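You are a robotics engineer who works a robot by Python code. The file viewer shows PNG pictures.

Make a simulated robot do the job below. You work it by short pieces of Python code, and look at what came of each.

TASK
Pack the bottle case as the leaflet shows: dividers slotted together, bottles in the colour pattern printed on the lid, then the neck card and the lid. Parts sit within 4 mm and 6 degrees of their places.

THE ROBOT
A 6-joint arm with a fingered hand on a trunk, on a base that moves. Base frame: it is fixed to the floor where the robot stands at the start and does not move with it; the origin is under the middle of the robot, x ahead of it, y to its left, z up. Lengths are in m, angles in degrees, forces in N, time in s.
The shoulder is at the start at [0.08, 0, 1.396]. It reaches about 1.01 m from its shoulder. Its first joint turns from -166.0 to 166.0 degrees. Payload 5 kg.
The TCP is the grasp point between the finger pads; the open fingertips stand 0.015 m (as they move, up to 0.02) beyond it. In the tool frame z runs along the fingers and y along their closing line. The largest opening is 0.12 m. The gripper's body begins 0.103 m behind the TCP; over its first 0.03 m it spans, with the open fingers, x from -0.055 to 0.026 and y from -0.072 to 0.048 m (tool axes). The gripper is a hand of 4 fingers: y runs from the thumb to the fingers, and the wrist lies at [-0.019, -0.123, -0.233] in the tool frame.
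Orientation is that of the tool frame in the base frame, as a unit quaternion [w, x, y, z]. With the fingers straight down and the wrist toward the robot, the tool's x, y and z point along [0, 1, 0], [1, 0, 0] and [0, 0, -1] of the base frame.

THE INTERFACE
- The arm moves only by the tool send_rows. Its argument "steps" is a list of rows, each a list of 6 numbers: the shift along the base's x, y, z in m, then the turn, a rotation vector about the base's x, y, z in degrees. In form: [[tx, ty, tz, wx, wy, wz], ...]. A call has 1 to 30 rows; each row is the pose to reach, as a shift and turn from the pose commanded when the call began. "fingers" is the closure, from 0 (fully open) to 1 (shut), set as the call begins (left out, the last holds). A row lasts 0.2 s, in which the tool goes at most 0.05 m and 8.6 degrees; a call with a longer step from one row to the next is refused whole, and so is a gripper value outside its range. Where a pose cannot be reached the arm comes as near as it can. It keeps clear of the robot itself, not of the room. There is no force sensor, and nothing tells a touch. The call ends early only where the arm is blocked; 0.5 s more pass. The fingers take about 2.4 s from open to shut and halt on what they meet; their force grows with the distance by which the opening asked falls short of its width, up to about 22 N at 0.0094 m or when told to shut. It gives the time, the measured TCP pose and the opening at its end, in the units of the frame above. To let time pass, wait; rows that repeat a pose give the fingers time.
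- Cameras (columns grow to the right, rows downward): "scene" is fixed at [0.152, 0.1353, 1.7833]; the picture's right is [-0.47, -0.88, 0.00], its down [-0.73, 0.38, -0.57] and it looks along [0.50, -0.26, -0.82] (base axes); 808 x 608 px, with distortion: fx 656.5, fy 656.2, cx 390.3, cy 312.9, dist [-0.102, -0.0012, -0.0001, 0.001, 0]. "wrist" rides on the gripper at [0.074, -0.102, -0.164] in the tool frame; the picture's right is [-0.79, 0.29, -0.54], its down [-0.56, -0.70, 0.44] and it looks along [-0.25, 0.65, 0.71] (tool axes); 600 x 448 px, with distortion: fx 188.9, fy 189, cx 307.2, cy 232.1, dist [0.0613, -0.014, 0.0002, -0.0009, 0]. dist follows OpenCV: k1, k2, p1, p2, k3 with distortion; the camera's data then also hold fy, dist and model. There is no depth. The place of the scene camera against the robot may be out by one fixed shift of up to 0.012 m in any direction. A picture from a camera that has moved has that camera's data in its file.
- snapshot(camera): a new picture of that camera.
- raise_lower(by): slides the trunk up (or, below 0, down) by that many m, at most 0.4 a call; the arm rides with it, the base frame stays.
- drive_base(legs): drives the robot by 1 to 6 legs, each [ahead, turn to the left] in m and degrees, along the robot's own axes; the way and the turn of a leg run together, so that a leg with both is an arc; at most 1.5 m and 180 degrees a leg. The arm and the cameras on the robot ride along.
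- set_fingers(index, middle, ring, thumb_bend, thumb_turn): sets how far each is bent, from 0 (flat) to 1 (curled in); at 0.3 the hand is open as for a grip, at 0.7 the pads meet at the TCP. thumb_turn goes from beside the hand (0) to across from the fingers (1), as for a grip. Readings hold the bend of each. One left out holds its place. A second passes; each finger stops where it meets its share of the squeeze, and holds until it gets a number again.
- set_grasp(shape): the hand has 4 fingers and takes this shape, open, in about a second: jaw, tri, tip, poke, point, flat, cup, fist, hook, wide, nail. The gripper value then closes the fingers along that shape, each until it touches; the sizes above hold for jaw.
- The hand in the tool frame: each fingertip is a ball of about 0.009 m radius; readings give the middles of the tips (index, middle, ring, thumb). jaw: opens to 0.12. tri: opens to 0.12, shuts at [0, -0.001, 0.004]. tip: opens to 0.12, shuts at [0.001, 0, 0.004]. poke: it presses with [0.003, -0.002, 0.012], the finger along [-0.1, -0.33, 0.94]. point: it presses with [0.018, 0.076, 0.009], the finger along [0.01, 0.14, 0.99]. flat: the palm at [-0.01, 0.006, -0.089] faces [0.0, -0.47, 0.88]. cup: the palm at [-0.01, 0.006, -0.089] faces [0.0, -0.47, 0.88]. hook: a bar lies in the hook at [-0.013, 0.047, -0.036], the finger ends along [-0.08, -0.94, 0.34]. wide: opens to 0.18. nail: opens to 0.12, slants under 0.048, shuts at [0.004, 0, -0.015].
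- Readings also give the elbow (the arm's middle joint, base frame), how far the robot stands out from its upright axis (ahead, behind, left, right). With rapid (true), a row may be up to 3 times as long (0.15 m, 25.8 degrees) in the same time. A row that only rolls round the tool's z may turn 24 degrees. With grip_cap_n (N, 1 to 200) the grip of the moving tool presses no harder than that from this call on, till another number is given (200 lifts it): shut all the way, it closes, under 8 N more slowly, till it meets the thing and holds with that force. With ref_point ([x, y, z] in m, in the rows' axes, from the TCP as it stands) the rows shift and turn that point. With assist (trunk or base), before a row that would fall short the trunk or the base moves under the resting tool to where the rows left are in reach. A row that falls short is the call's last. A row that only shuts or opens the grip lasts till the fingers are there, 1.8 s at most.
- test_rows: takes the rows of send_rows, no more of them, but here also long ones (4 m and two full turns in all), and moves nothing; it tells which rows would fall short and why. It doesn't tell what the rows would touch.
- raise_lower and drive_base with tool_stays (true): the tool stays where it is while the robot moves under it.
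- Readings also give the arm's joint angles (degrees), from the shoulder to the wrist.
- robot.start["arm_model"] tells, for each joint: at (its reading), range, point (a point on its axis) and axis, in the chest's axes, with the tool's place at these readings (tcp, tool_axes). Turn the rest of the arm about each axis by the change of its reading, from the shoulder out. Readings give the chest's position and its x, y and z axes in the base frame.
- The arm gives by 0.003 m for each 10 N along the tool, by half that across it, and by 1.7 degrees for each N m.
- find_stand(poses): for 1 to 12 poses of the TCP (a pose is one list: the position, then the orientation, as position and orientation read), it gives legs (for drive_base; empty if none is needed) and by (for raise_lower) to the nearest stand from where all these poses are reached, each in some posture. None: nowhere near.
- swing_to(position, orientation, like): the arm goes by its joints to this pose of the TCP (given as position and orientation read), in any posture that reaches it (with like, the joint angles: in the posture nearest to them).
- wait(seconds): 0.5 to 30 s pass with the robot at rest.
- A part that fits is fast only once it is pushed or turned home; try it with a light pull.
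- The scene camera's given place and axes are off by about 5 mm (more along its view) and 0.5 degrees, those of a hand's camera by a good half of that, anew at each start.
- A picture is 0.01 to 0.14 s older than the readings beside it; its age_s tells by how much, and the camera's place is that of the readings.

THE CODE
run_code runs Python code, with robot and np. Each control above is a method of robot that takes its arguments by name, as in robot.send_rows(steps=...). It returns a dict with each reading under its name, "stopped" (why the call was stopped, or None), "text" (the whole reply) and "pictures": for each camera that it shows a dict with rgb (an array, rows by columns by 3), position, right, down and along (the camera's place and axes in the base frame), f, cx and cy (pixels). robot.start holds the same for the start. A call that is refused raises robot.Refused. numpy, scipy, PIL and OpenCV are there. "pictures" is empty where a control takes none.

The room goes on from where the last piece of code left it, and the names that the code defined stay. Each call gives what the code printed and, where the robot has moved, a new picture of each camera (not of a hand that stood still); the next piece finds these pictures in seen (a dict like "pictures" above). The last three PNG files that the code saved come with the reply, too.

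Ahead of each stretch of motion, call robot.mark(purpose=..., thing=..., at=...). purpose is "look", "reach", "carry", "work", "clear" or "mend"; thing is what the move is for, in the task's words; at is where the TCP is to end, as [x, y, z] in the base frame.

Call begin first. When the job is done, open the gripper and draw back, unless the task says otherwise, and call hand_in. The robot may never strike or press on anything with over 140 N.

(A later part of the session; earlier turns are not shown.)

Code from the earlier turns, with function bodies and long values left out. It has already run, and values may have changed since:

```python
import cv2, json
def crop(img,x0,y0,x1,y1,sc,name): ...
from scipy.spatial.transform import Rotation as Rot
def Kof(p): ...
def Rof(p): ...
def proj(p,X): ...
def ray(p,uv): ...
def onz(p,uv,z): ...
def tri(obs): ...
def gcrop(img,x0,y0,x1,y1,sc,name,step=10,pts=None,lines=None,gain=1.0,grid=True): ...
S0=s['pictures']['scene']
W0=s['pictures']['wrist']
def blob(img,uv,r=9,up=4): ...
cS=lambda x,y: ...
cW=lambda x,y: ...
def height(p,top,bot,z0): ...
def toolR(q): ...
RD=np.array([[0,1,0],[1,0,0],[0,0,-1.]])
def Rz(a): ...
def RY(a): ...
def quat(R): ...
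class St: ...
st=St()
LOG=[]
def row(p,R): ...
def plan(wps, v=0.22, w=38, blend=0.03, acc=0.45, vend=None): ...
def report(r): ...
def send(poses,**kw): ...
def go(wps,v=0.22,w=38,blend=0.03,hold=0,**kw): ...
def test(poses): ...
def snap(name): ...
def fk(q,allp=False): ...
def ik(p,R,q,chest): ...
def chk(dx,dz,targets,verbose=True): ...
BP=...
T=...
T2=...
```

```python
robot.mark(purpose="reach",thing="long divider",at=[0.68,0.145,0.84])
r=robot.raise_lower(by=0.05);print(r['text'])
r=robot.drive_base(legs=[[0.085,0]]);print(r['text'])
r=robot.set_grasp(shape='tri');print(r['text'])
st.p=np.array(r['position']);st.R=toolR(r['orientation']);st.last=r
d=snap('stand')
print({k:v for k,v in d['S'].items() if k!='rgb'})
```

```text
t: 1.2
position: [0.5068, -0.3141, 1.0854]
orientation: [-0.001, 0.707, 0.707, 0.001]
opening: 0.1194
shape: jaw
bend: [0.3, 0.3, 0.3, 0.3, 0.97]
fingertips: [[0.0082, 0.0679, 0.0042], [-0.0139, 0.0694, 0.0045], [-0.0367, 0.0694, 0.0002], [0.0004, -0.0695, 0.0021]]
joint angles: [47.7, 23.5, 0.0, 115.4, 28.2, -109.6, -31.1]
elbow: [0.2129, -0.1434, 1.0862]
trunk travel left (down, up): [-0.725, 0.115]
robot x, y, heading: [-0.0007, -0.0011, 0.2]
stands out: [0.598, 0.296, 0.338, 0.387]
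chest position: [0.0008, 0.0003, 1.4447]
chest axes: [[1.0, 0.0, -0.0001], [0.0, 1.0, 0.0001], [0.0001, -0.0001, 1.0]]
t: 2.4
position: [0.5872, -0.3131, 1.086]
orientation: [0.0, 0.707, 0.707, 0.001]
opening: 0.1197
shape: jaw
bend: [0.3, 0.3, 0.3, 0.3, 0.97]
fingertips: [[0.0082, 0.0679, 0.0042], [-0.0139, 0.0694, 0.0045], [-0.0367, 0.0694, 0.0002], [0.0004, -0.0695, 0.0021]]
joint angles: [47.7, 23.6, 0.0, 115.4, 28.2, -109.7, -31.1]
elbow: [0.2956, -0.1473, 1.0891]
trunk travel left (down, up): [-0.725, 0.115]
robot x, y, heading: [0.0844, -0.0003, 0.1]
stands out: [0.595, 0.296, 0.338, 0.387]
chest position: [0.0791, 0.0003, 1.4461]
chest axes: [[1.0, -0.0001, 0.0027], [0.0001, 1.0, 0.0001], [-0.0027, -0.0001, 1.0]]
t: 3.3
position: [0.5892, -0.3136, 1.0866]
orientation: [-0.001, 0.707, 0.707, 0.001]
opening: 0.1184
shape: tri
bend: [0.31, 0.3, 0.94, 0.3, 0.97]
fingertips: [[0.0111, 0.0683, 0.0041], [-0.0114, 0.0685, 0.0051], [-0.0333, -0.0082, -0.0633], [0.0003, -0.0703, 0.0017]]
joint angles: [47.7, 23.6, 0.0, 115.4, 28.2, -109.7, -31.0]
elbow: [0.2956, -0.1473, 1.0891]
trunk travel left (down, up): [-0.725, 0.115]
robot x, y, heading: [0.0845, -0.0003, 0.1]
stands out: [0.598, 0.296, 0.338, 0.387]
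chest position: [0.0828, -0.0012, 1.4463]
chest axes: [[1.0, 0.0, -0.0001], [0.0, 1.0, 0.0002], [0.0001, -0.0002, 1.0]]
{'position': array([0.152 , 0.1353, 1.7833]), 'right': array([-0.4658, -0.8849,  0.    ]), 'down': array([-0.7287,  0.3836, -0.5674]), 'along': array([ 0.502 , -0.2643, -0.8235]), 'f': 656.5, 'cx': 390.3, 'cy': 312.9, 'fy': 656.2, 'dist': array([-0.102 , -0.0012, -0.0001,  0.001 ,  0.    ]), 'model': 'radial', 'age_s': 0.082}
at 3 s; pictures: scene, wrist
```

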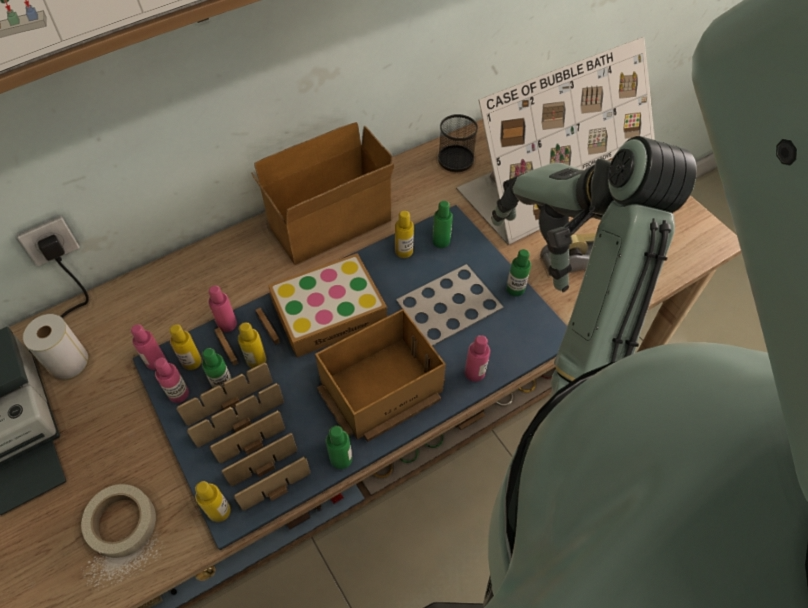

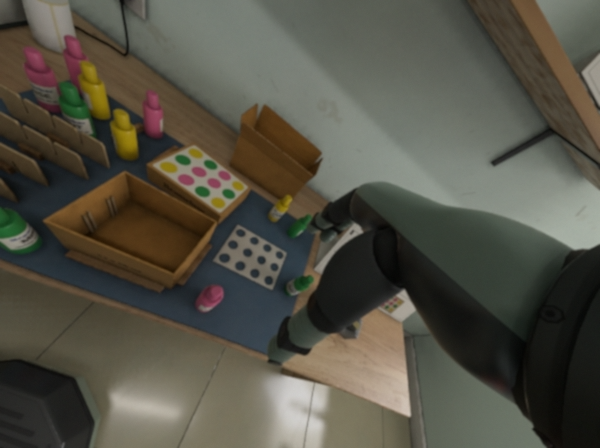

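```python
st.p=np.array([0.5895,-0.3138,1.0864]);st.R=RD.copy();LOG[-1]['p']=st.p.copy();LOG[-1]['R']=RD.copy()
r=go([((0.63,-0.13,1.0),RY(2))],fingers=0.85,hold=0)
print(r['text'])
d=snap('overcase')
```

```text
t 5.2 stop None pos [ 0.6299 -0.1299  1.0001] err mm [-0.1  0.1  0.1] rot err [-0.24  0.08 -0.06] open 0.0268 chest [0.0827, -0.0011, 1.4464]
t: 5.2
position: [0.6299, -0.1299, 1.0001]
orientation: [0.001, 0.695, 0.719, -0.002]
opening: 0.0268
shape: tri
bend: [0.63, 0.63, 0.95, 0.59, 1.0]
fingertips: [[0.0123, 0.0188, 0.0056], [-0.0107, 0.0198, 0.0051], [-0.0335, -0.0078, -0.0651], [-0.0001, -0.0268, 0.0035]]
joint angles: [23.8, 7.2, 0.0, 122.5, 14.9, -95.2, -19.8]
elbow: [0.2465, -0.0366, 1.0452]
joints allow a turn about the tool's z of: [80.0, -50.0]
trunk travel left (down, up): [-0.725, 0.115]
robot x, y, heading: [0.0844, -0.0003, 0.1]
stands out: [0.614, 0.296, 0.338, 0.338]
chest position: [0.0827, -0.0011, 1.4464]
chest axes: [[1.0, -0.0001, 0.0], [0.0001, 1.0, 0.0001], [0.0, -0.0001, 1.0]]
at 5 s; pictures: scene, wrist
```

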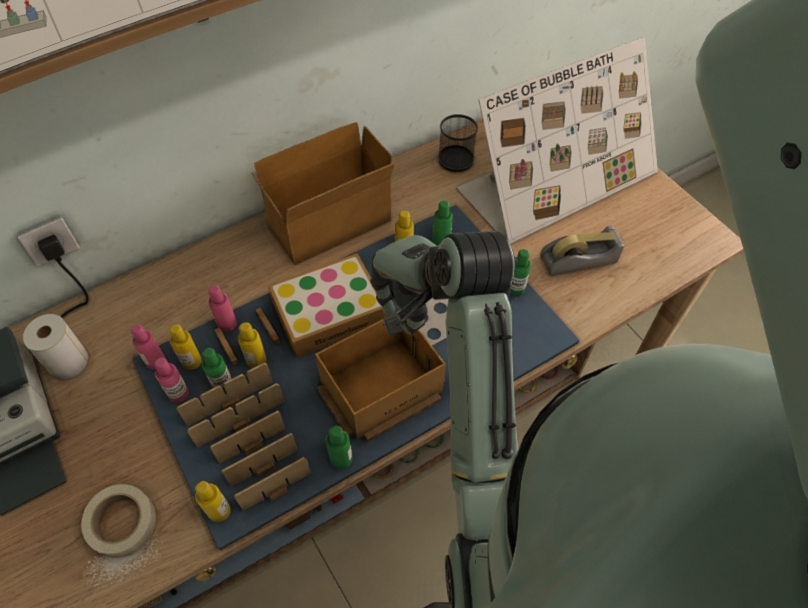

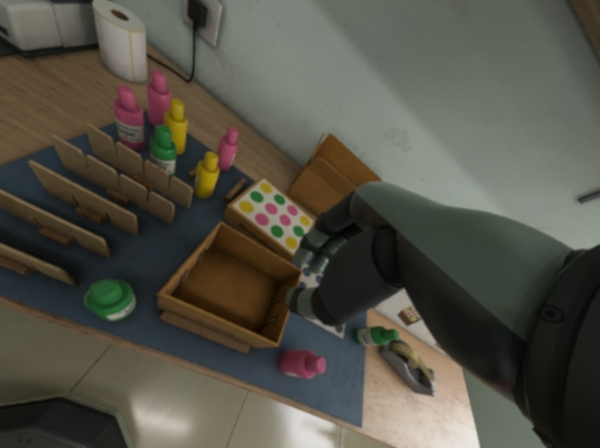

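```python
W2=seen['wrist'];S2=seen['scene']
def tipsW(rd):
    return np.array(rd['fingertips'])@toolR(rd['orientation']).T+np.array(rd['position'])
gcrop(W2['rgb'],140,170,400,370,5,'a.png',gain=1.8,pts=proj(W2,tipsW(st.last)))
gcrop(W2['rgb'],0,60,250,330,5,'b.png',gain=1.5)
gcrop(S2['rgb'],350,220,470,380,7,'c.png',gain=1.8,pts=proj(S2,tipsW(st.last)))
for d in LOG:
    R=toolR(d['rd']['orientation']);print((d['W']['position']-np.array(d['rd']['position']))@R, (Rof(d['W'])@R).ravel())
```

```text
[ 0.0738 -0.1034 -0.1623] [-0.7876  0.2888 -0.5444 -0.5613 -0.7009  0.4402 -0.2544  0.6522  0.7141]
[ 0.0737 -0.1031 -0.163 ] [-0.7878  0.2899 -0.5434 -0.5618 -0.6999  0.441  -0.2524  0.6527  0.7143]
[ 0.0726 -0.1026 -0.1633] [-0.7894  0.2859 -0.5432 -0.5591 -0.7002  0.444  -0.2533  0.6542  0.7126]
at 5 s; pictures: a.png, b.png, c.png
```

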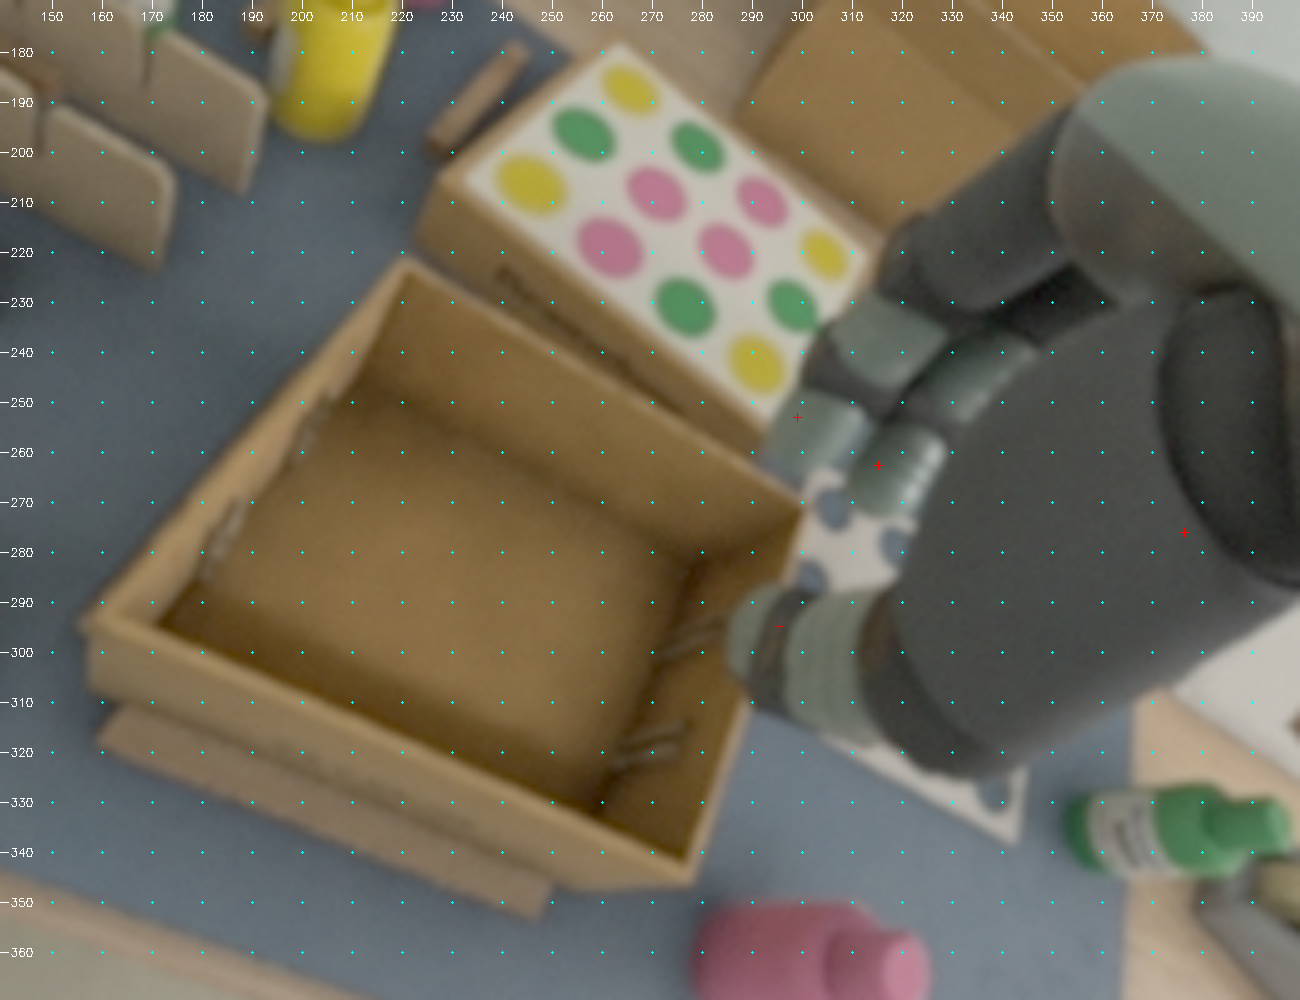

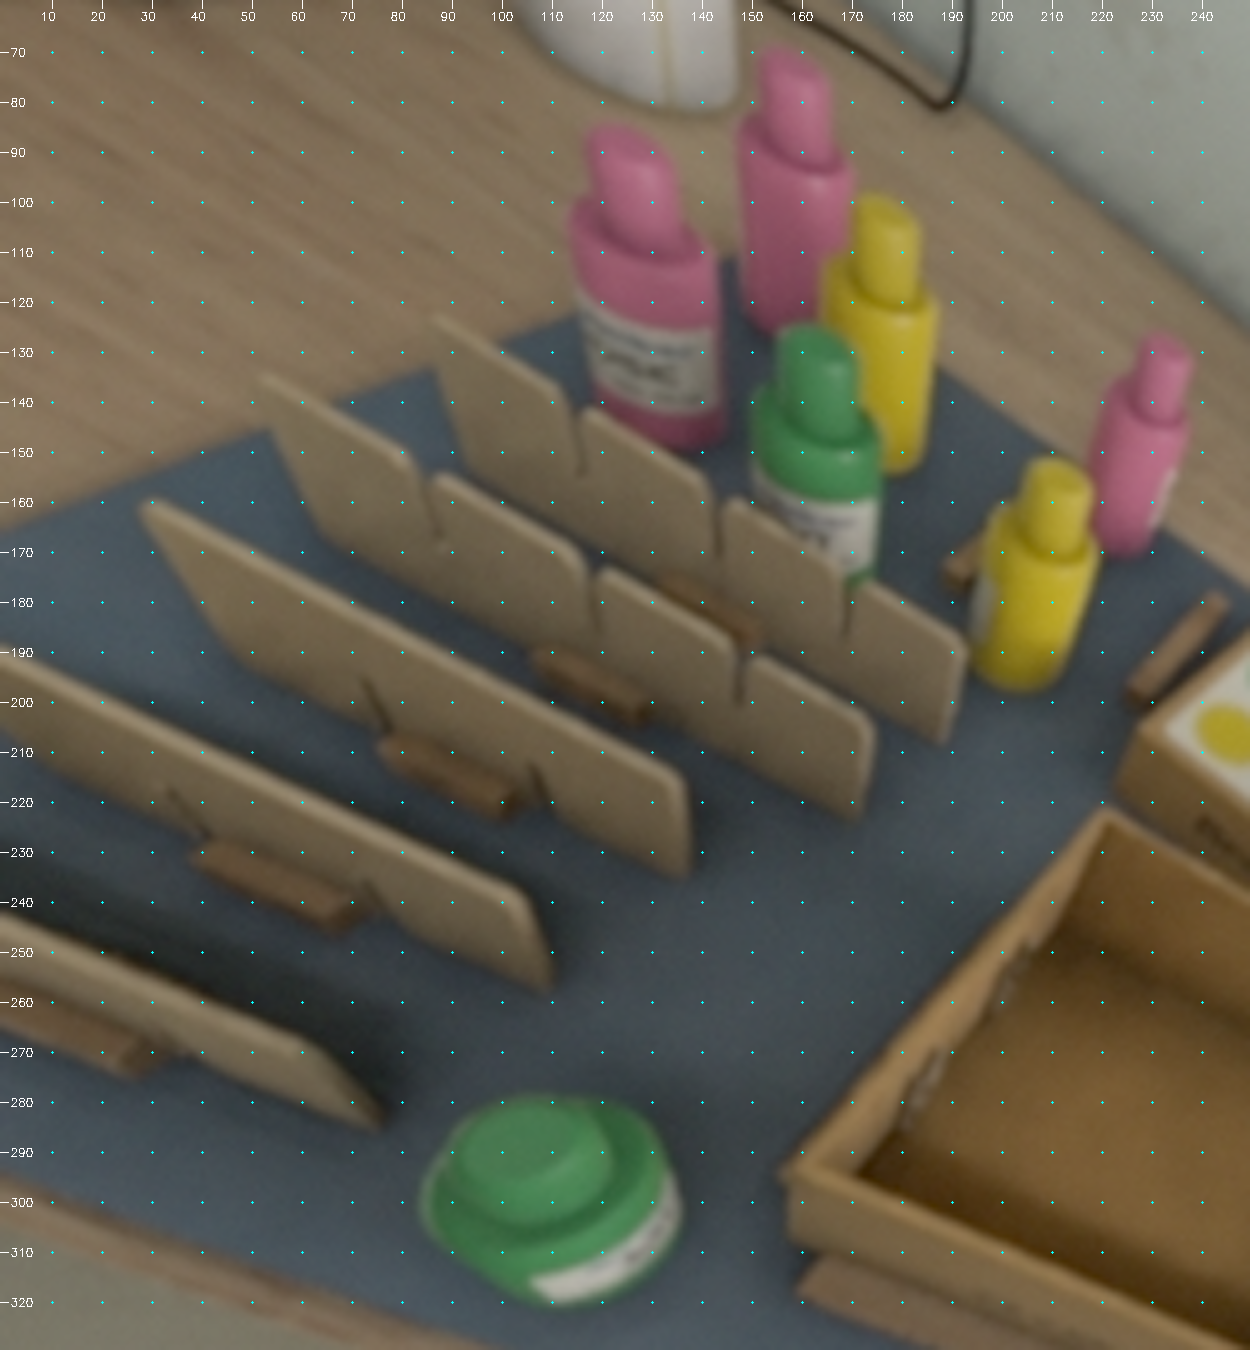

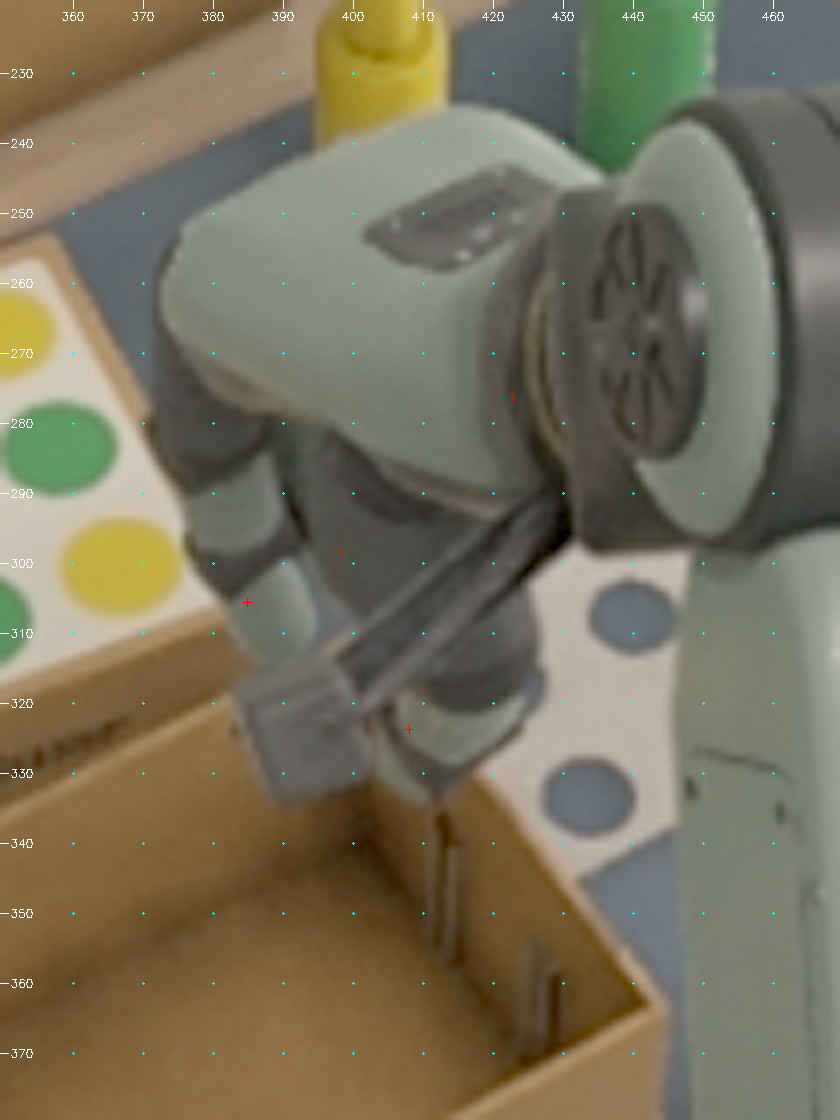

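```python
from scipy.ndimage import map_coordinates, gaussian_filter, gaussian_filter1d
from scipy.special import erf
def rv(v): return Rot.from_rotvec(np.radians(v)).as_matrix()
MT=np.array([0.0738,-0.1025,-0.1635]);MR=Rof(dict(right=[-0.788,0.2885,-0.5437],down=[-0.561,-0.7003,0.4415],along=[-0.2534,0.653,0.7137]))
def tcp_prior(d):
    R1=toolR(d['rd']['orientation']);p1=np.array(d['rd']['position'])
    R2=Rof(d['W']).T@MR;R=Rot.from_matrix(np.array([R1,R2])).mean().as_matrix()
    p2=d['W']['position']-R@MT
    return (p1+p2)/2,R
def fproj(cam,X):
    C,R,p=cam;Xc=(np.asarray(X)-C)@R.T;x=Xc[...,0]/Xc[...,2];y=Xc[...,1]/Xc[...,2];r2=x*x+y*y;k=p['dist']
    g=1+k[0]*r2+k[1]*r2*r2
    return np.stack([p['f']*(x*g+2*k[2]*x*y+k[3]*(r2+2*x*x))+p['cx'],p['fy']*(y*g+k[2]*(r2+2*y*y)+2*k[3]*x*y)+p['cy']],-1)
def aspic(cam,rgb=None):
    C,R,p=cam;q=dict(p);q.update(position=C,right=R[0],down=R[1],along=R[2])
    if rgb is not None:q['rgb']=rgb
    return q
M={'sc':np.zeros(6),'wm':np.zeros(6),'zm':np.array([0.78]),'pitch':np.array([0.0415]),
   'lid':np.array([0.8228,-0.0868,-3.4,0.828]),'card':np.array([0.7296,-0.2933,3.3,0.782]),
   'case':np.array([0.6375,-0.1009,4.3]),'cdim':np.array([0.1275,0.169,0.09,0.003]),
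   'ddim':np.array([0.159,0.118,0.066,0.003])}
for k,v in dict(L1=(0.727,0.146),L2=(0.681,0.143),S1=(0.636,0.139),S2=(0.591,0.136),S3=(0.545,0.133)).items(): M[k]=np.array([v[0],v[1],4.3,0.,0.,0.])
for k,v in BP.items(): M[k]=np.array(v)
M['bdim']=np.array([0.017,0.0095,0.082,0.107])
SR=Rof(S0);SC=S0['position']
def tcp_of(M,i):
    d=LOG[i]
    if 'prior' not in d: d['prior']=tcp_prior(d)
    p,R=d['prior'];e=M.get(('t',i),np.zeros(6))
    return p+e[:3]*1e-3,rv(e[3:])@R
def cam_of(M,key):
    if key[0]=='S': return SC+M['sc'][:3]*1e-3,rv(M['sc'][3:])@SR,S0
    p,R=tcp_of(M,key[1])
    return p+R@(MT+M['wm'][:3]*1e-3),rv(M['wm'][3:])@MR@R.T,W0
def img_of(key): return LOG[key[1]][key[0]]['rgb']
GRID=np.array([(a,b) for a in (1,0,-1) for b in (1.5,0.5,-0.5,-1.5)])
def gridpts(M,k):
    x,y,a,z=M[k];return np.c_[GRID*M['pitch'][0],np.zeros(12)]@Rz(a).T+[x,y,z]
TH=np.linspace(0,2*np.pi,24,endpoint=False);CIR=np.c_[np.cos(TH),np.sin(TH),0*TH]
def polycent(P):
    x,y=P[...,0],P[...,1];x1,y1=np.roll(x,-1,-1),np.roll(y,-1,-1);c=x*y1-x1*y;A=c.sum(-1)/2
    return np.stack([((x+x1)*c).sum(-1),((y+y1)*c).sum(-1)],-1)/(6*A[...,None]),abs(A)
DR={'lid':0.0165,'card':0.012}
def dots_pred(M,cam,k): return polycent(fproj(cam,gridpts(M,k)[:,None]+DR[k]*CIR))
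def samp(img,uv): return np.stack([map_coordinates(img[...,c].astype(np.float32),[uv[...,1],uv[...,0]],order=1,mode='nearest') for c in range(3)],-1)
def find_dots(M,key,k,off=(0,0)):
    cam=cam_of(M,key);img=img_of(key).astype(np.float32);G=gridpts(M,k);out=[]
    g=np.linspace(-1,1,41);gx,gy=np.meshgrid(g,g);rr=np.hypot(gx,gy);Ro=0.0208 if k=='lid' else 0.018
    for j in range(12):
        if ((G[j]-cam[0])@cam[1][2])<0.05: continue
        U=fproj(cam,G[j]+Ro*np.stack([gx,gy,0*gx],-1));c0,A0=dots_pred(M,cam,k);c0=c0[j];sh=np.array(off,float)
        if U[...,0].min()<2 or U[...,1].min()<2 or U[...,0].max()>img.shape[1]-3 or U[...,1].max()>img.shape[0]-3: continue
        Jc=abs(np.gradient(U[...,0],axis=0)*np.gradient(U[...,1],axis=1)-np.gradient(U[...,0],axis=1)*np.gradient(U[...,1],axis=0))
        for it in range(8):
            V=samp(img,U+sh);ci=np.median(V[rr<0.3],0);ring=V[(rr>0.92)&(rr<1.02)];co=np.percentile(ring,60,axis=0)
            dv=ci-co
            if np.linalg.norm(dv)<25: break
            a=np.clip(((V-co)@dv/(dv@dv)-0.2)/0.6,0,1)*(rr<1)*Jc
            c=((U+sh)*a[...,None]).sum((0,1))/a.sum();sh=c-c0
        else:
            rs=((ring-co)@dv/(dv@dv));res=np.linalg.norm((V-co)-np.outer((V-co).reshape(-1,3)@dv/(dv@dv),dv).reshape(V.shape),axis=-1)[rr<1]
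            if rs.max()<0.4 and 0.75<a.sum()/A0[j]<1.3 and co.mean()>105 and np.percentile(res,98)<22: out.append((j,c,a.sum()/A0[j]))
    return out
OBS=[]  # each: dict(key, fn(M,cam)->uv, uv, n or None, sig, deps)
def add_dots(key,k,off=(0,0),verbose=True):
    o=find_dots(M,key,k,off)
    if not o: return
    idx=[a[0] for a in o];uv=np.array([a[1] for a in o])
    OBS[:]=[b for b in OBS if not (b['key']==key and b['tag']==k+'dots')]
    OBS.append(dict(key=key,tag=k+'dots',fn=lambda M,cam,k=k,idx=idx:dots_pred(M,cam,k)[0][idx],uv=uv,n=None,sig=0.12,deps=[k,'pitch']))
    if verbose: print(key,k,idx,np.mean([a[2] for a in o]).round(2),(uv-dots_pred(M,cam_of(M,key),k)[0][idx]).mean(0))
for key in [('S',0),('W',0),('W',1),('W',2)]:
    for k in ('lid','card'): add_dots(key,k)
```

```text
('S', 0) lid [1, 5, 6, 7, 10] 0.91 [-0.0279  0.0301]
('S', 0) card [1, 2, 4, 5, 6, 9, 10] 1.11 [ 0.0745 -0.8538]
('W', 0) lid [4, 5, 6, 7, 10] 0.8 [ 0.3432 -0.5201]
('W', 0) card [5, 6, 10] 0.93 [ 0.0323 -0.4824]
('W', 1) lid [1, 4, 5, 6, 7, 10] 0.82 [ 0.1391 -1.2245]
('W', 1) card [1, 5, 6, 9, 10] 0.97 [ 0.204  -1.2149]
('W', 2) lid [4, 5, 6] 0.82 [ 0.155  -1.0337]
at 5 s; pictures: none, as the robot has not moved
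```

```python
import inspect
DR={'lid':0.0152,'card':0.012}
def find_dots(M,key,k,off=(0,0)):
    cam=cam_of(M,key);img=img_of(key).astype(np.float32);G=gridpts(M,k);out=[]
    g=np.linspace(-1,1,41);gx,gy=np.meshgrid(g,g);rr=np.hypot(gx,gy);Ro=0.019 if k=='lid' else 0.016
    for j in range(12):
        if ((G[j]-cam[0])@cam[1][2])<0.05: continue
        U=fproj(cam,G[j]+Ro*np.stack([gx,gy,0*gx],-1));c0,A0=dots_pred(M,cam,k);c0=c0[j];sh=np.array(off,float)
        if U[...,0].min()<2 or U[...,1].min()<2 or U[...,0].max()>img.shape[1]-3 or U[...,1].max()>img.shape[0]-3: continue
        Jc=abs(np.gradient(U[...,0],axis=0)*np.gradient(U[...,1],axis=1)-np.gradient(U[...,0],axis=1)*np.gradient(U[...,1],axis=0))
        for it in range(10):
            V=samp(img,U+sh);ci=np.median(V[rr<0.3],0);ring=V[(rr>0.93)&(rr<1.0)];co=np.percentile(ring,70,axis=0)
            dv=ci-co
            if np.linalg.norm(dv)<25: break
            a=np.clip(((V-co)@dv/(dv@dv)-0.35)/0.3,0,1)*(rr<1)*Jc
            c=((U+sh)*a[...,None]).sum((0,1))/a.sum();sh=c-c0
        else:
            rs=((ring-co)@dv/(dv@dv));res=np.linalg.norm((V-co)-np.outer((V-co).reshape(-1,3)@dv/(dv@dv),dv).reshape(V.shape),axis=-1)[rr<1]
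            if rs.max()<0.45 and 0.75<a.sum()/A0[j]<1.3 and co.mean()>100 and np.percentile(res,98)<25: out.append((j,c,a.sum()/A0[j]))
    return out
for key in [('S',0),('W',0),('W',1),('W',2)]:
    for k in ('lid','card'): add_dots(key,k)
# priors and solver
PRI={'sc':(np.zeros(6),np.array([7,7,7,.4,.4,.4])),'wm':(np.zeros(6),np.array([2,2,2,.25,.25,.25]))}
def resid_of(M,b):
    e=b['fn'](M,cam_of(M,b['key']))-b['uv']
    e=(e*b['n']).sum(-1) if b['n'] is not None else e.ravel()
    return e/b['sig']
def solve(free,obs=None,iters=8,extra=None,verbose=True):
    obs=OBS if obs is None else obs
    for k in free:
        if isinstance(k,tuple) and k[0]=='t':
            M.setdefault(k,np.zeros(6));PRI.setdefault(k,(np.zeros(6),np.array([.4,.4,.4,.09,.09,.09])))
    idx={};n=0
    for k in free: idx[k]=np.arange(n,n+len(M[k]));n+=len(M[k])
    def deps(b): return [k for k in list(b['deps'])+(['sc'] if b['key'][0]=='S' else ['wm',('t',b['key'][1])]) if k in idx]
    for it in range(iters):
        H=np.eye(n)*1e-6;g=np.zeros(n)
        for b in obs:
            ks=list(dict.fromkeys(deps(b)))
            if not ks: continue
            r0=resid_of(M,b);cols=[];ii=[]
            for k in ks:
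                for j in range(len(M[k])):
                    M[k][j]+=1e-6;cols.append((resid_of(M,b)-r0)/1e-6);M[k][j]-=1e-6;ii.append(idx[k][j])
            J=np.array(cols).T;w=1/(1+(r0/2)**2)*b.get('w',1) if it>0 else np.minimum(1,3/np.maximum(abs(r0),1e-9))*b.get('w',1)
            H[np.ix_(ii,ii)]+=J.T@(J*w[:,None]);g[ii]+=J.T@(w*r0)
        for k in free:
            if k in PRI:
                m,sg=PRI[k];H[idx[k],idx[k]]+=1/sg**2;g[idx[k]]+=(M[k]-m)/sg**2
        dx=-np.linalg.solve(H,g)
        for k in free: M[k]=M[k]+dx[idx[k]]
    C=np.sqrt(np.diag(np.linalg.inv(H)))
    if verbose:
        for k in free: print(k,M[k],'+-',C[idx[k]])
    return C
def rms(obs=None):
    for b in (OBS if obs is None else obs):
        e=resid_of(M,b)*b['sig'];print(b['key'],b['tag'],len(e),'mean %.2f rms %.2f'%(np.median(e),np.sqrt(np.mean(e**2))))
solve(['sc','wm','pitch','lid','card',('t',0),('t',1),('t',2)]);rms()
```

```text
('S', 0) lid [0, 1, 2, 3, 4, 5, 6, 7, 8, 9, 10, 11] 1.06 [-0.0233  0.0854]
('S', 0) card [0, 1, 2, 3, 4, 5, 6, 7, 8, 9, 10, 11] 1.11 [ 0.0862 -0.9   ]
('W', 0) lid [0, 1, 4, 5, 6, 7, 8, 9, 10, 11] 0.87 [ 0.3743 -0.5298]
('W', 0) card [0, 1, 2, 3, 4, 5, 6, 7, 8, 9, 10, 11] 0.85 [ 0.0322 -0.467 ]
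('W', 1) lid [0, 1, 3, 4, 5, 6, 7, 8, 9, 10, 11] 0.9 [ 0.1219 -1.2304]
('W', 1) card [0, 1, 2, 3, 4, 5, 6, 7, 8, 9, 10, 11] 0.91 [ 0.1173 -1.2446]
('W', 2) lid [0, 1, 3, 4, 5, 6, 8, 9, 10] 0.89 [ 0.1593 -1.0044]
sc [ 1.634  -6.1029  2.1388  0.171   0.3529 -0.5277] +- [2.9851 3.0956 3.0176 0.1209 0.1409 0.1376]
wm [ 0.5575  0.0283  0.1589  0.0401 -0.152   0.0389] +- [1.9337 1.937  1.9308 0.1348 0.1177 0.1254]
pitch [0.0417] +- [0.0001]
lid [ 0.8276 -0.0862 -3.5734  0.8263] +- [0.0025 0.0023 0.1636 0.0025]
card [ 0.7354 -0.2939  3.2854  0.7773] +- [0.0024 0.0023 0.1642 0.0026]
('t', 0) [ 0.0744  0.0641  0.0374  0.0067 -0.0253  0.0397] +- [0.3465 0.3537 0.348  0.0679 0.0701 0.0618]
('t', 1) [ 0.0092 -0.2184 -0.2138 -0.0604  0.0287 -0.0684] +- [0.3441 0.3452 0.3439 0.0673 0.0697 0.0624]
('t', 2) [-0.0889  0.1745  0.1694  0.0317 -0.0083  0.0188] +- [0.3715 0.3824 0.3677 0.0815 0.0755 0.0756]
('S', 0) liddots 24 mean -0.01 rms 0.02
('S', 0) carddots 24 mean 0.00 rms 0.06
('W', 0) liddots 20 mean 0.00 rms 0.04
('W', 0) carddots 24 mean 0.02 rms 0.09
('W', 1) liddots 22 mean 0.01 rms 0.03
('W', 1) carddots 24 mean 0.00 rms 0.11
('W', 2) liddots 18 mean 0.02 rms 0.06
at 5 s; pictures: none, as the robot has not moved
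```

```python
M['zm']=np.array([0.7755]);M['case']=np.array([0.6415,-0.1005,4.3])
for k in ('L1','L2','S1','S2','S3')+tuple(BP): M[k][0]+=0.004
def casepose(M): return np.array([M['case'][0],M['case'][1],M['zm'][0]]),Rz(M['case'][2])
HELD={}   # name -> (first log index, last log index) in which the part is in the hand
def partpose(M,k,key=None):
    if k in HELD and key is not None and HELD[k][0]<=key[1]<=HELD[k][1]:
        p,R=tcp_of(M,key[1]);h=M['h'+k];return p+R@h[:3],R@rv(h[3:6])@HELD[k][2]
    v=M[k]
    if len(v)==2: return np.array([v[0],v[1],M['zm'][0]]),np.eye(3)
    return np.array([v[0],v[1],M['zm'][0]+v[3]]),Rz(v[2])@rv([v[5],v[4],0])
def dlen(M,k): return M['ddim'][0 if k[0]=='L' else 1]
DIV=['L1','L2','S1','S2','S3']
def solids(M,key):
    B=[];p,R=casepose(M);wx,wy,H,t=M['cdim']
    for sg in (1,-1):
        B.append(('case',p+R@[sg*(wx-t)/2,0,H/2],R,np.array([t,wy,H])/2));B.append(('case',p+R@[0,sg*(wy-t)/2,H/2],R,np.array([wx,t,H])/2))
        B.append(('batten',p+R@[sg*(wx/2+0.007),0,0.004],R,np.array([0.014,wy-0.01,0.012])/2));B.append(('batten',p+R@[0,sg*(wy/2+0.007),0.004],R,np.array([wx-0.01,0.014,0.012])/2))
    l=M['lid'];B.append(('lid',np.array([l[0],l[1],l[3]-0.025]),Rz(l[2]),np.array([0.069,0.09,0.025])))
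    for k in DIV:
        p,R=partpose(M,k,key);B.append((k,p+R@[0,0,M['ddim'][2]/2],R,np.array([M['ddim'][3],dlen(M,k),M['ddim'][2]])/2))
    for k,v in HOLD.items(): B.append(('hold',v,Rz(4.3),np.array([0.011,0.018,0.008])))
    for k in BP:
        p,R=partpose(M,k,key);rb,rc,hs,ht=M['bdim']
        B.append((k,p+R@[0,0,hs/2],R,np.array([rb,hs/2])));B.append((k,p+R@[0,0,(hs+ht)/2],R,np.array([rc,(ht-hs)/2])))
    return B
HOLD={k:np.array([M[k][0],M[k][1],0.783]) for k in DIV}
def hidden(B,C,X,skip=(),grow=0.001):
    D=X-C;hid=np.zeros(len(X),bool)
    for nm,p,R,h in B:
        g=-0.0006 if nm in skip else grow
        o=(C-p)@R;d=D@R;d=np.where(abs(d)<1e-12,1e-12,d)
        if len(h)==3:
            t1=(-(h+g)-o)/d;t2=((h+g)-o)/d;tn=np.minimum(t1,t2).max(1);tf=np.maximum(t1,t2).min(1)
        else:
            a=(d[:,:2]**2).sum(1);b=d[:,:2]@o[:2];c=o[:2]@o[:2]-(h[0]+g)**2;q=b*b-a*c;sq=np.sqrt(np.maximum(q,0))
            z1=(-(h[1]+g)-o[2])/d[:,2];z2=((h[1]+g)-o[2])/d[:,2]
            tn=np.maximum((-b-sq)/a,np.minimum(z1,z2));tf=np.where(q>0,np.minimum((-b+sq)/a,np.maximum(z1,z2)),-1)
        hid|=(tn<tf)&(tn<1-0.004/np.linalg.norm(D,axis=1))&(tf>0)
    return hid
HANDPOLY=np.array([(600,235),(520,212),(440,198),(385,176),(352,182),(312,212),(296,236),(286,262),(280,300),(296,318),(330,332),(400,296),(440,360),(540,448),(600,448)],np.int32)
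HANDOPEN=np.array([(600,235),(520,212),(440,198),(385,176),(352,178),(308,208),(302,235),(312,262),(262,340),(264,368),(330,345),(400,296),(440,360),(540,448),(600,448)],np.int32)
def masked(key,uv):
    if key[0]=='S':
        polys=LOG[key[1]].get('Smask',[])
    else: polys=[HANDOPEN if LOG[key[1]]['rd']['opening']>0.08 else HANDPOLY]+LOG[key[1]].get('Wmask',[])
    h,w=img_of(key).shape[:2]
    m=(uv[:,0]<6)|(uv[:,1]<6)|(uv[:,0]>w-7)|(uv[:,1]>h-7)
    for P in polys: m|=np.array([cv2.pointPolygonTest(np.array(P,np.int32),(float(u),float(v)),True)>-3 for u,v in uv])
    return m
BL={'S':0.75,'W':1.15}
def fit_profiles(key,U,N,Wd,rng=2.5):
    img=img_of(key);sg=BL[key[0]];out=[];sh=np.arange(-rng,rng+1e-6,0.1)
    for u,n,w in zip(U,N,Wd):
        half=w/2+2.2*sg+rng*0.6+0.5;x=np.arange(-half,half+.01,0.5);t=np.array([-n[1],n[0]])
        V=samp(img,u+x[:,None,None]*n+np.arange(-1.5,1.6,1)[None,:,None]*t).mean(1)
        St=lambda c:0.5+0.5*erf((x[None]-c[:,None])/(sg*np.sqrt(2)))
        S1,S2=St(sh-w/2),St(sh+w/2)
        if w<0.3: A=np.stack([1-S1,S1],-1)
        else: A=np.stack([1-S1,S1-S2,S2],-1)
        AtA=A.transpose(0,2,1)@A;Atb=A.transpose(0,2,1)@V;c=np.linalg.solve(AtA,Atb)
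        if w>=0.3:   # band colour: cardboard chroma, bounded brightness
            ch=CHROMA;ref=np.maximum(c[:,0]@ch,c[:,2]@ch)
            al=np.clip(c[:,1]@ch,0.6*ref,np.maximum(1.7*ref,230));cb=al[:,None]*ch
            Vb=V[None]-A[...,1:2]*cb[:,None];A2=A[...,[0,2]];c2=np.linalg.solve(A2.transpose(0,2,1)@A2,A2.transpose(0,2,1)@Vb);E=((Vb-A2@c2)**2).sum((1,2))
        else: E=((V[None]-A@c)**2).sum((1,2))
        j=E.argmin()
        if j<2 or j>len(sh)-3: out.append((0,9));continue
        cur=(E[j-2]+E[j+2]-2*E[j])/0.04;o=sh[j]-0.1*0.5*(E[j+1]-E[j-1])/max(E[j+1]+E[j-1]-2*E[j],1e-9)
        out.append((o,np.sqrt(2*max(E[j]/len(x)/3,1.0)*6/max(cur,1e-6))))
    return np.array(out).reshape(-1,2)
def nrm(v): v=np.array(v,float);return v/np.linalg.norm(v)
def add_edges(key,tag,fn,deps,skip,rng=2.5,chroma=(150,125,95),floor=0.25):
    # fn(M,C)-> (A,B,T): the two edges of each sample and its tangent
    global CHROMA;CHROMA=nrm(chroma)
    cam=cam_of(M,key);A,B,T=fn(M,cam[0]);X=(A+B)/2
    OBS[:]=[b for b in OBS if not (b['key']==key and b['tag']==tag)]
    ok=((X-cam[0])@cam[1][2])/np.linalg.norm(X-cam[0],axis=1)>0.42
    U=fproj(cam,X);t=fproj(cam,X+T*1e-4)-U;t/=np.linalg.norm(t,axis=1,keepdims=True);N=np.c_[-t[:,1],t[:,0]]
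    Wd=abs(((fproj(cam,A)-fproj(cam,B))*N).sum(1))
    ok&=~hidden(solids(M,key),cam[0],X,skip,0.003)
    ii=np.where(ok)[0]
    if len(ii): ii=ii[~masked(key,U[ii])]
    if not len(ii): return
    o=fit_profiles(key,U[ii],N[ii],Wd[ii],rng);g=o[:,1]<0.45;ii=ii[g];o=o[g]
    if not len(ii): return
    def f(M,cam,ii=ii):
        A,B,T=fn(M,cam[0]);return fproj(cam,(A[ii]+B[ii])/2)
    OBS.append(dict(key=key,tag=tag,fn=f,uv=U[ii]+N[ii]*o[:,:1],n=N[ii],sig=np.hypot(o[:,1],floor),deps=deps,w=0.4))
def case_fn(M,C):
    p,R=casepose(M);wx,wy,H,t=M['cdim'];A=[];B=[];T=[]
    for sg in (1,-1):
        for f in np.linspace(-.44,.44,12): A.append([sg*wx/2,f*wy,H]);B.append([sg*(wx/2-t),f*wy,H]);T.append([0,1,0])
        for f in np.linspace(-.42,.42,10): A.append([f*wx,sg*wy/2,H]);B.append([f*wx,sg*(wy/2-t),H]);T.append([1,0,0])
    c=(C-p)@R
    for sx in (1,-1):
        for sy in (1,-1):
            if (sx*c[0]>wx/2)!=(sy*c[1]>wy/2):
                for f in np.linspace(.25,.8,5): A.append([sx*wx/2,sy*wy/2,f*H]);B.append(A[-1]);T.append([0,0,1])
    return np.array(A)@R.T+p,np.array(B)@R.T+p,np.array(T,float)@R.T
def div_fn(k,key):
    p,R=partpose(M,k,key);c=(cam_of(M,key)[0]-p)@R;sx=np.sign(c[0]);ends=[(sy,sy*c[1]>dlen(M,k)/2) for sy in (1,-1)]
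    def fn(M,C):
        p,R=partpose(M,k,key);L=dlen(M,k);H,t=M['ddim'][2:4];P=M['pitch'][0];A=[];B=[];T=[]
        ys=[(a+b)*P for a in (-1.5,-.5,.5,1.5) for b in (-.22,0,.22)] if k[0]=='L' else [(a+b)*P for a in (-1,0,1) for b in (-.25,-.08,.08,.25)]
        for y in ys:
            A.append([t/2,y,H]);B.append([-t/2,y,H]);T.append([0,1,0])
            A.append([sx*t/2,y,0]);B.append(A[-1]);T.append([0,1,0])
        for sy,vis in ends:
            for f in np.linspace(.2,.75,5):
                A.append([-sx*t/2 if vis else sx*t/2,sy*L/2,f*H]);B.append([sx*t/2,sy*L/2,f*H]);T.append([0,0,1])
        return np.array(A)@R.T+p,np.array(B)@R.T+p,np.array(T,float)@R.T
    return fn
def bot_fn(k,key):
    def fn(M,C):
        p,R=partpose(M,k,key);rb,rc,hs,ht=M['bdim'];c=(C-p)@R;dd=np.hypot(c[0],c[1]);az=np.arctan2(c[1],c[0]);A=[];T=[]
        for r,zs in ((rb,(.01,.02,.06,hs-.012)),(rc,(hs+.3*(ht-hs),hs+.55*(ht-hs),hs+.8*(ht-hs)))):
            b=np.arccos(min(r/dd,1))
            for sg in (1,-1):
                for z in zs: A.append([r*np.cos(az+sg*b),r*np.sin(az+sg*b),z]);T.append([0,0,1])
        for r,z,offs in ((rc,ht-0.0005,(130,155,180,205,230)),(rb,0.001,(-50,-25,0,25,50))):
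            for o in offs:
                a=az+np.radians(o);A.append([r*np.cos(a),r*np.sin(a),z]);T.append([-np.sin(a),np.cos(a),0])
        A=np.array(A)@R.T+p;return A,A,np.array(T,float)@R.T
    return fn
def pdeps(k,key): return ['h'+k,('t',key[1])] if (k in HELD and HELD[k][0]<=key[1]<=HELD[k][1]) else [k,'zm']
def add_case(key,rng=2.5): add_edges(key,'case',case_fn,['case','cdim','zm'],('case',),rng,(165,125,78))
def add_div(key,k,rng=2.5): add_edges(key,k,div_fn(k,key),pdeps(k,key)+['ddim'],(k,),rng)
def add_bot(key,k,rng=2.5): add_edges(key,k,bot_fn(k,key),pdeps(k,key)+['bdim'],(k,),rng,floor=0.3)
def overlay(key,box,sc,name,gain=1.5,extra=None,parts=DIV,showobs=True):
    cam=cam_of(M,key);lines=[];p,R=casepose(M);wx,wy,H,t=M['cdim']
    def poly(P):
        P=np.array(P);Q=np.concatenate([np.linspace(a,b,8) for a,b in zip(P[:-1],P[1:])])
        if (((Q-cam[0])@cam[1][2])/np.linalg.norm(Q-cam[0],axis=1)).min()>0.4: lines.append(fproj(cam,Q))
    for e in (0,t): poly(np.array([[sx*(wx/2-e),sy*(wy/2-e),H] for sx,sy in ((1,1),(1,-1),(-1,-1),(-1,1),(1,1))])@R.T+p)
    for k in parts:
        p,R=partpose(M,k,key)
        if k in DIV:
            L=dlen(M,k);H,t=M['ddim'][2:4];sx=np.sign(((cam[0]-p)@R)[0])
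            poly(np.array([[sx*t/2,sy*L/2,z*H] for sy,z in ((1,1),(1,0),(-1,0),(-1,1),(1,1))])@R.T+p)
        else:
            rb,rc,hs,ht=M['bdim']
            for r,z in ((rb,0),(rb,hs),(rc,ht)): poly((np.r_[CIR,CIR[:1]][::2]*r+[0,0,z])@R.T+p)
    for P in (extra or []): poly(P)
    pts=np.concatenate([b['uv'] for b in OBS if b['key']==key]+[np.zeros((0,2))]) if showobs else None
    gcrop(img_of(key),*box,sc,name,gain=gain,lines=lines,pts=pts,grid=False)
for k in DIV: PRI[k]=(M[k].copy(),np.array([1,1,5,1e-5,1.0,1e-3]))
PRI['ddim']=(M['ddim'].copy(),np.array([1,1,1,1e-5]));PRI['cdim']=(M['cdim'].copy(),np.array([1,1,1,1e-5]))
KEYS=[('S',0),('W',0),('W',1),('W',2)]
for rng in (4,2.5,1.5):
    for key in KEYS:
        add_case(key,rng)
        for k in DIV: add_div(key,k,rng)
        for k in BP: add_bot(key,k,rng)
    solve(['sc','wm','pitch','lid','card','zm','case','cdim','ddim','bdim']+DIV+list(BP)+[('t',i) for i in range(3)],iters=5,verbose=rng==1.5)
overlay(('S',0),(120,270,460,530),4,'a.png',parts=DIV+list(BP));overlay(('W',2),(0,60,330,390),4,'b.png',parts=DIV+list(BP))
```

```text
sc [ 3.5327 -3.2868  3.8336  0.1936  0.183  -0.6241] +- [2.3209 2.4508 2.6474 0.0807 0.1047 0.1123]
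wm [ 0.4034 -0.0416  0.2773  0.0785 -0.2726 -0.0202] +- [1.9278 1.9303 1.9273 0.1044 0.0917 0.1071]
pitch [0.0419] +- [0.0001]
lid [ 0.8298 -0.0871 -3.6947  0.8246] +- [0.0023 0.0022 0.1378 0.0023]
card [ 0.737  -0.2956  3.1457  0.7753] +- [0.0023 0.0022 0.1396 0.0023]
zm [0.776] +- [0.0024]
case [ 0.6433 -0.1006  3.3655] +- [0.0021 0.0021 0.1509]
cdim [0.1287 0.1713 0.091  0.003 ] +- [0.0004 0.0005 0.0007 0.    ]
ddim [0.1631 0.1213 0.0633 0.003 ] +- [0.0005 0.0004 0.0006 0.    ]
bdim [   0.018     0.0086 2846.2655    0.107 ] +- [   0.0001 1000.     1000.     1000.    ]
L1 [ 0.7374  0.1448  3.3116 -0.      0.1541 -0.    ] +- [0.0023 0.0023 0.1838 0.     0.4774 0.001 ]
L2 [0.6916 0.1423 3.4123 0.     0.243  0.    ] +- [0.0022 0.0022 0.1979 0.     0.3686 0.001 ]
S1 [ 0.6458  0.1398  3.2977  0.      0.4135 -0.    ] +- [0.0022 0.0022 0.2404 0.     0.3339 0.001 ]
S2 [ 0.5997  0.137   3.3844 -0.      0.6675  0.    ] +- [0.0022 0.0022 0.2599 0.     0.3916 0.001 ]
S3 [ 0.5542  0.1343  3.4767 -0.      0.4919  0.    ] +- [0.0021 0.0021 0.2524 0.     0.3527 0.001 ]
P1 [-61.9885 -17.7427] +- [1000. 1000.]
P2 [0.7976 0.2197] +- [0.0024 0.0024]
P3 [0.8969 0.093 ] +- [0.0026 0.0024]
P4 [ 0.5881 -0.2583] +- [0.0021 0.0021]
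Y1 [0.8481 0.1773] +- [0.0025 0.0024]
Y2 [0.7967 0.0727] +- [0.0023 0.0023]
Y3 [0.5667 0.2288] +- [0.0022 0.0023]
Y4 [ 0.8898 -0.2816] +- [0.0026 0.0024]
G1 [0.7776 0.1442] +- [0.0024 0.0023]
G2 [0.5554 0.0202] +- [0.0021 0.0021]
G3 [ 0.8739 -0.3585] +- [0.0026 0.0024]
G4 [ 0.7048 -0.422 ] +- [0.0024 0.0024]
('t', 0) [-0.0822  0.0003 -0.1088  0.0199 -0.0028  0.0056] +- [0.3273 0.3349 0.3091 0.061  0.0622 0.0552]
('t', 1) [ 0.2984 -0.2691 -0.4884 -0.0831  0.0133 -0.0915] +- [0.3143 0.3195 0.3128 0.0606 0.0623 0.0552]
('t', 2) [-0.2283  0.2797  0.5847  0.0349 -0.0227  0.0617] +- [0.3592 0.3743 0.3293 0.0667 0.0646 0.0576]
at 5 s; pictures: a.png, b.png
```

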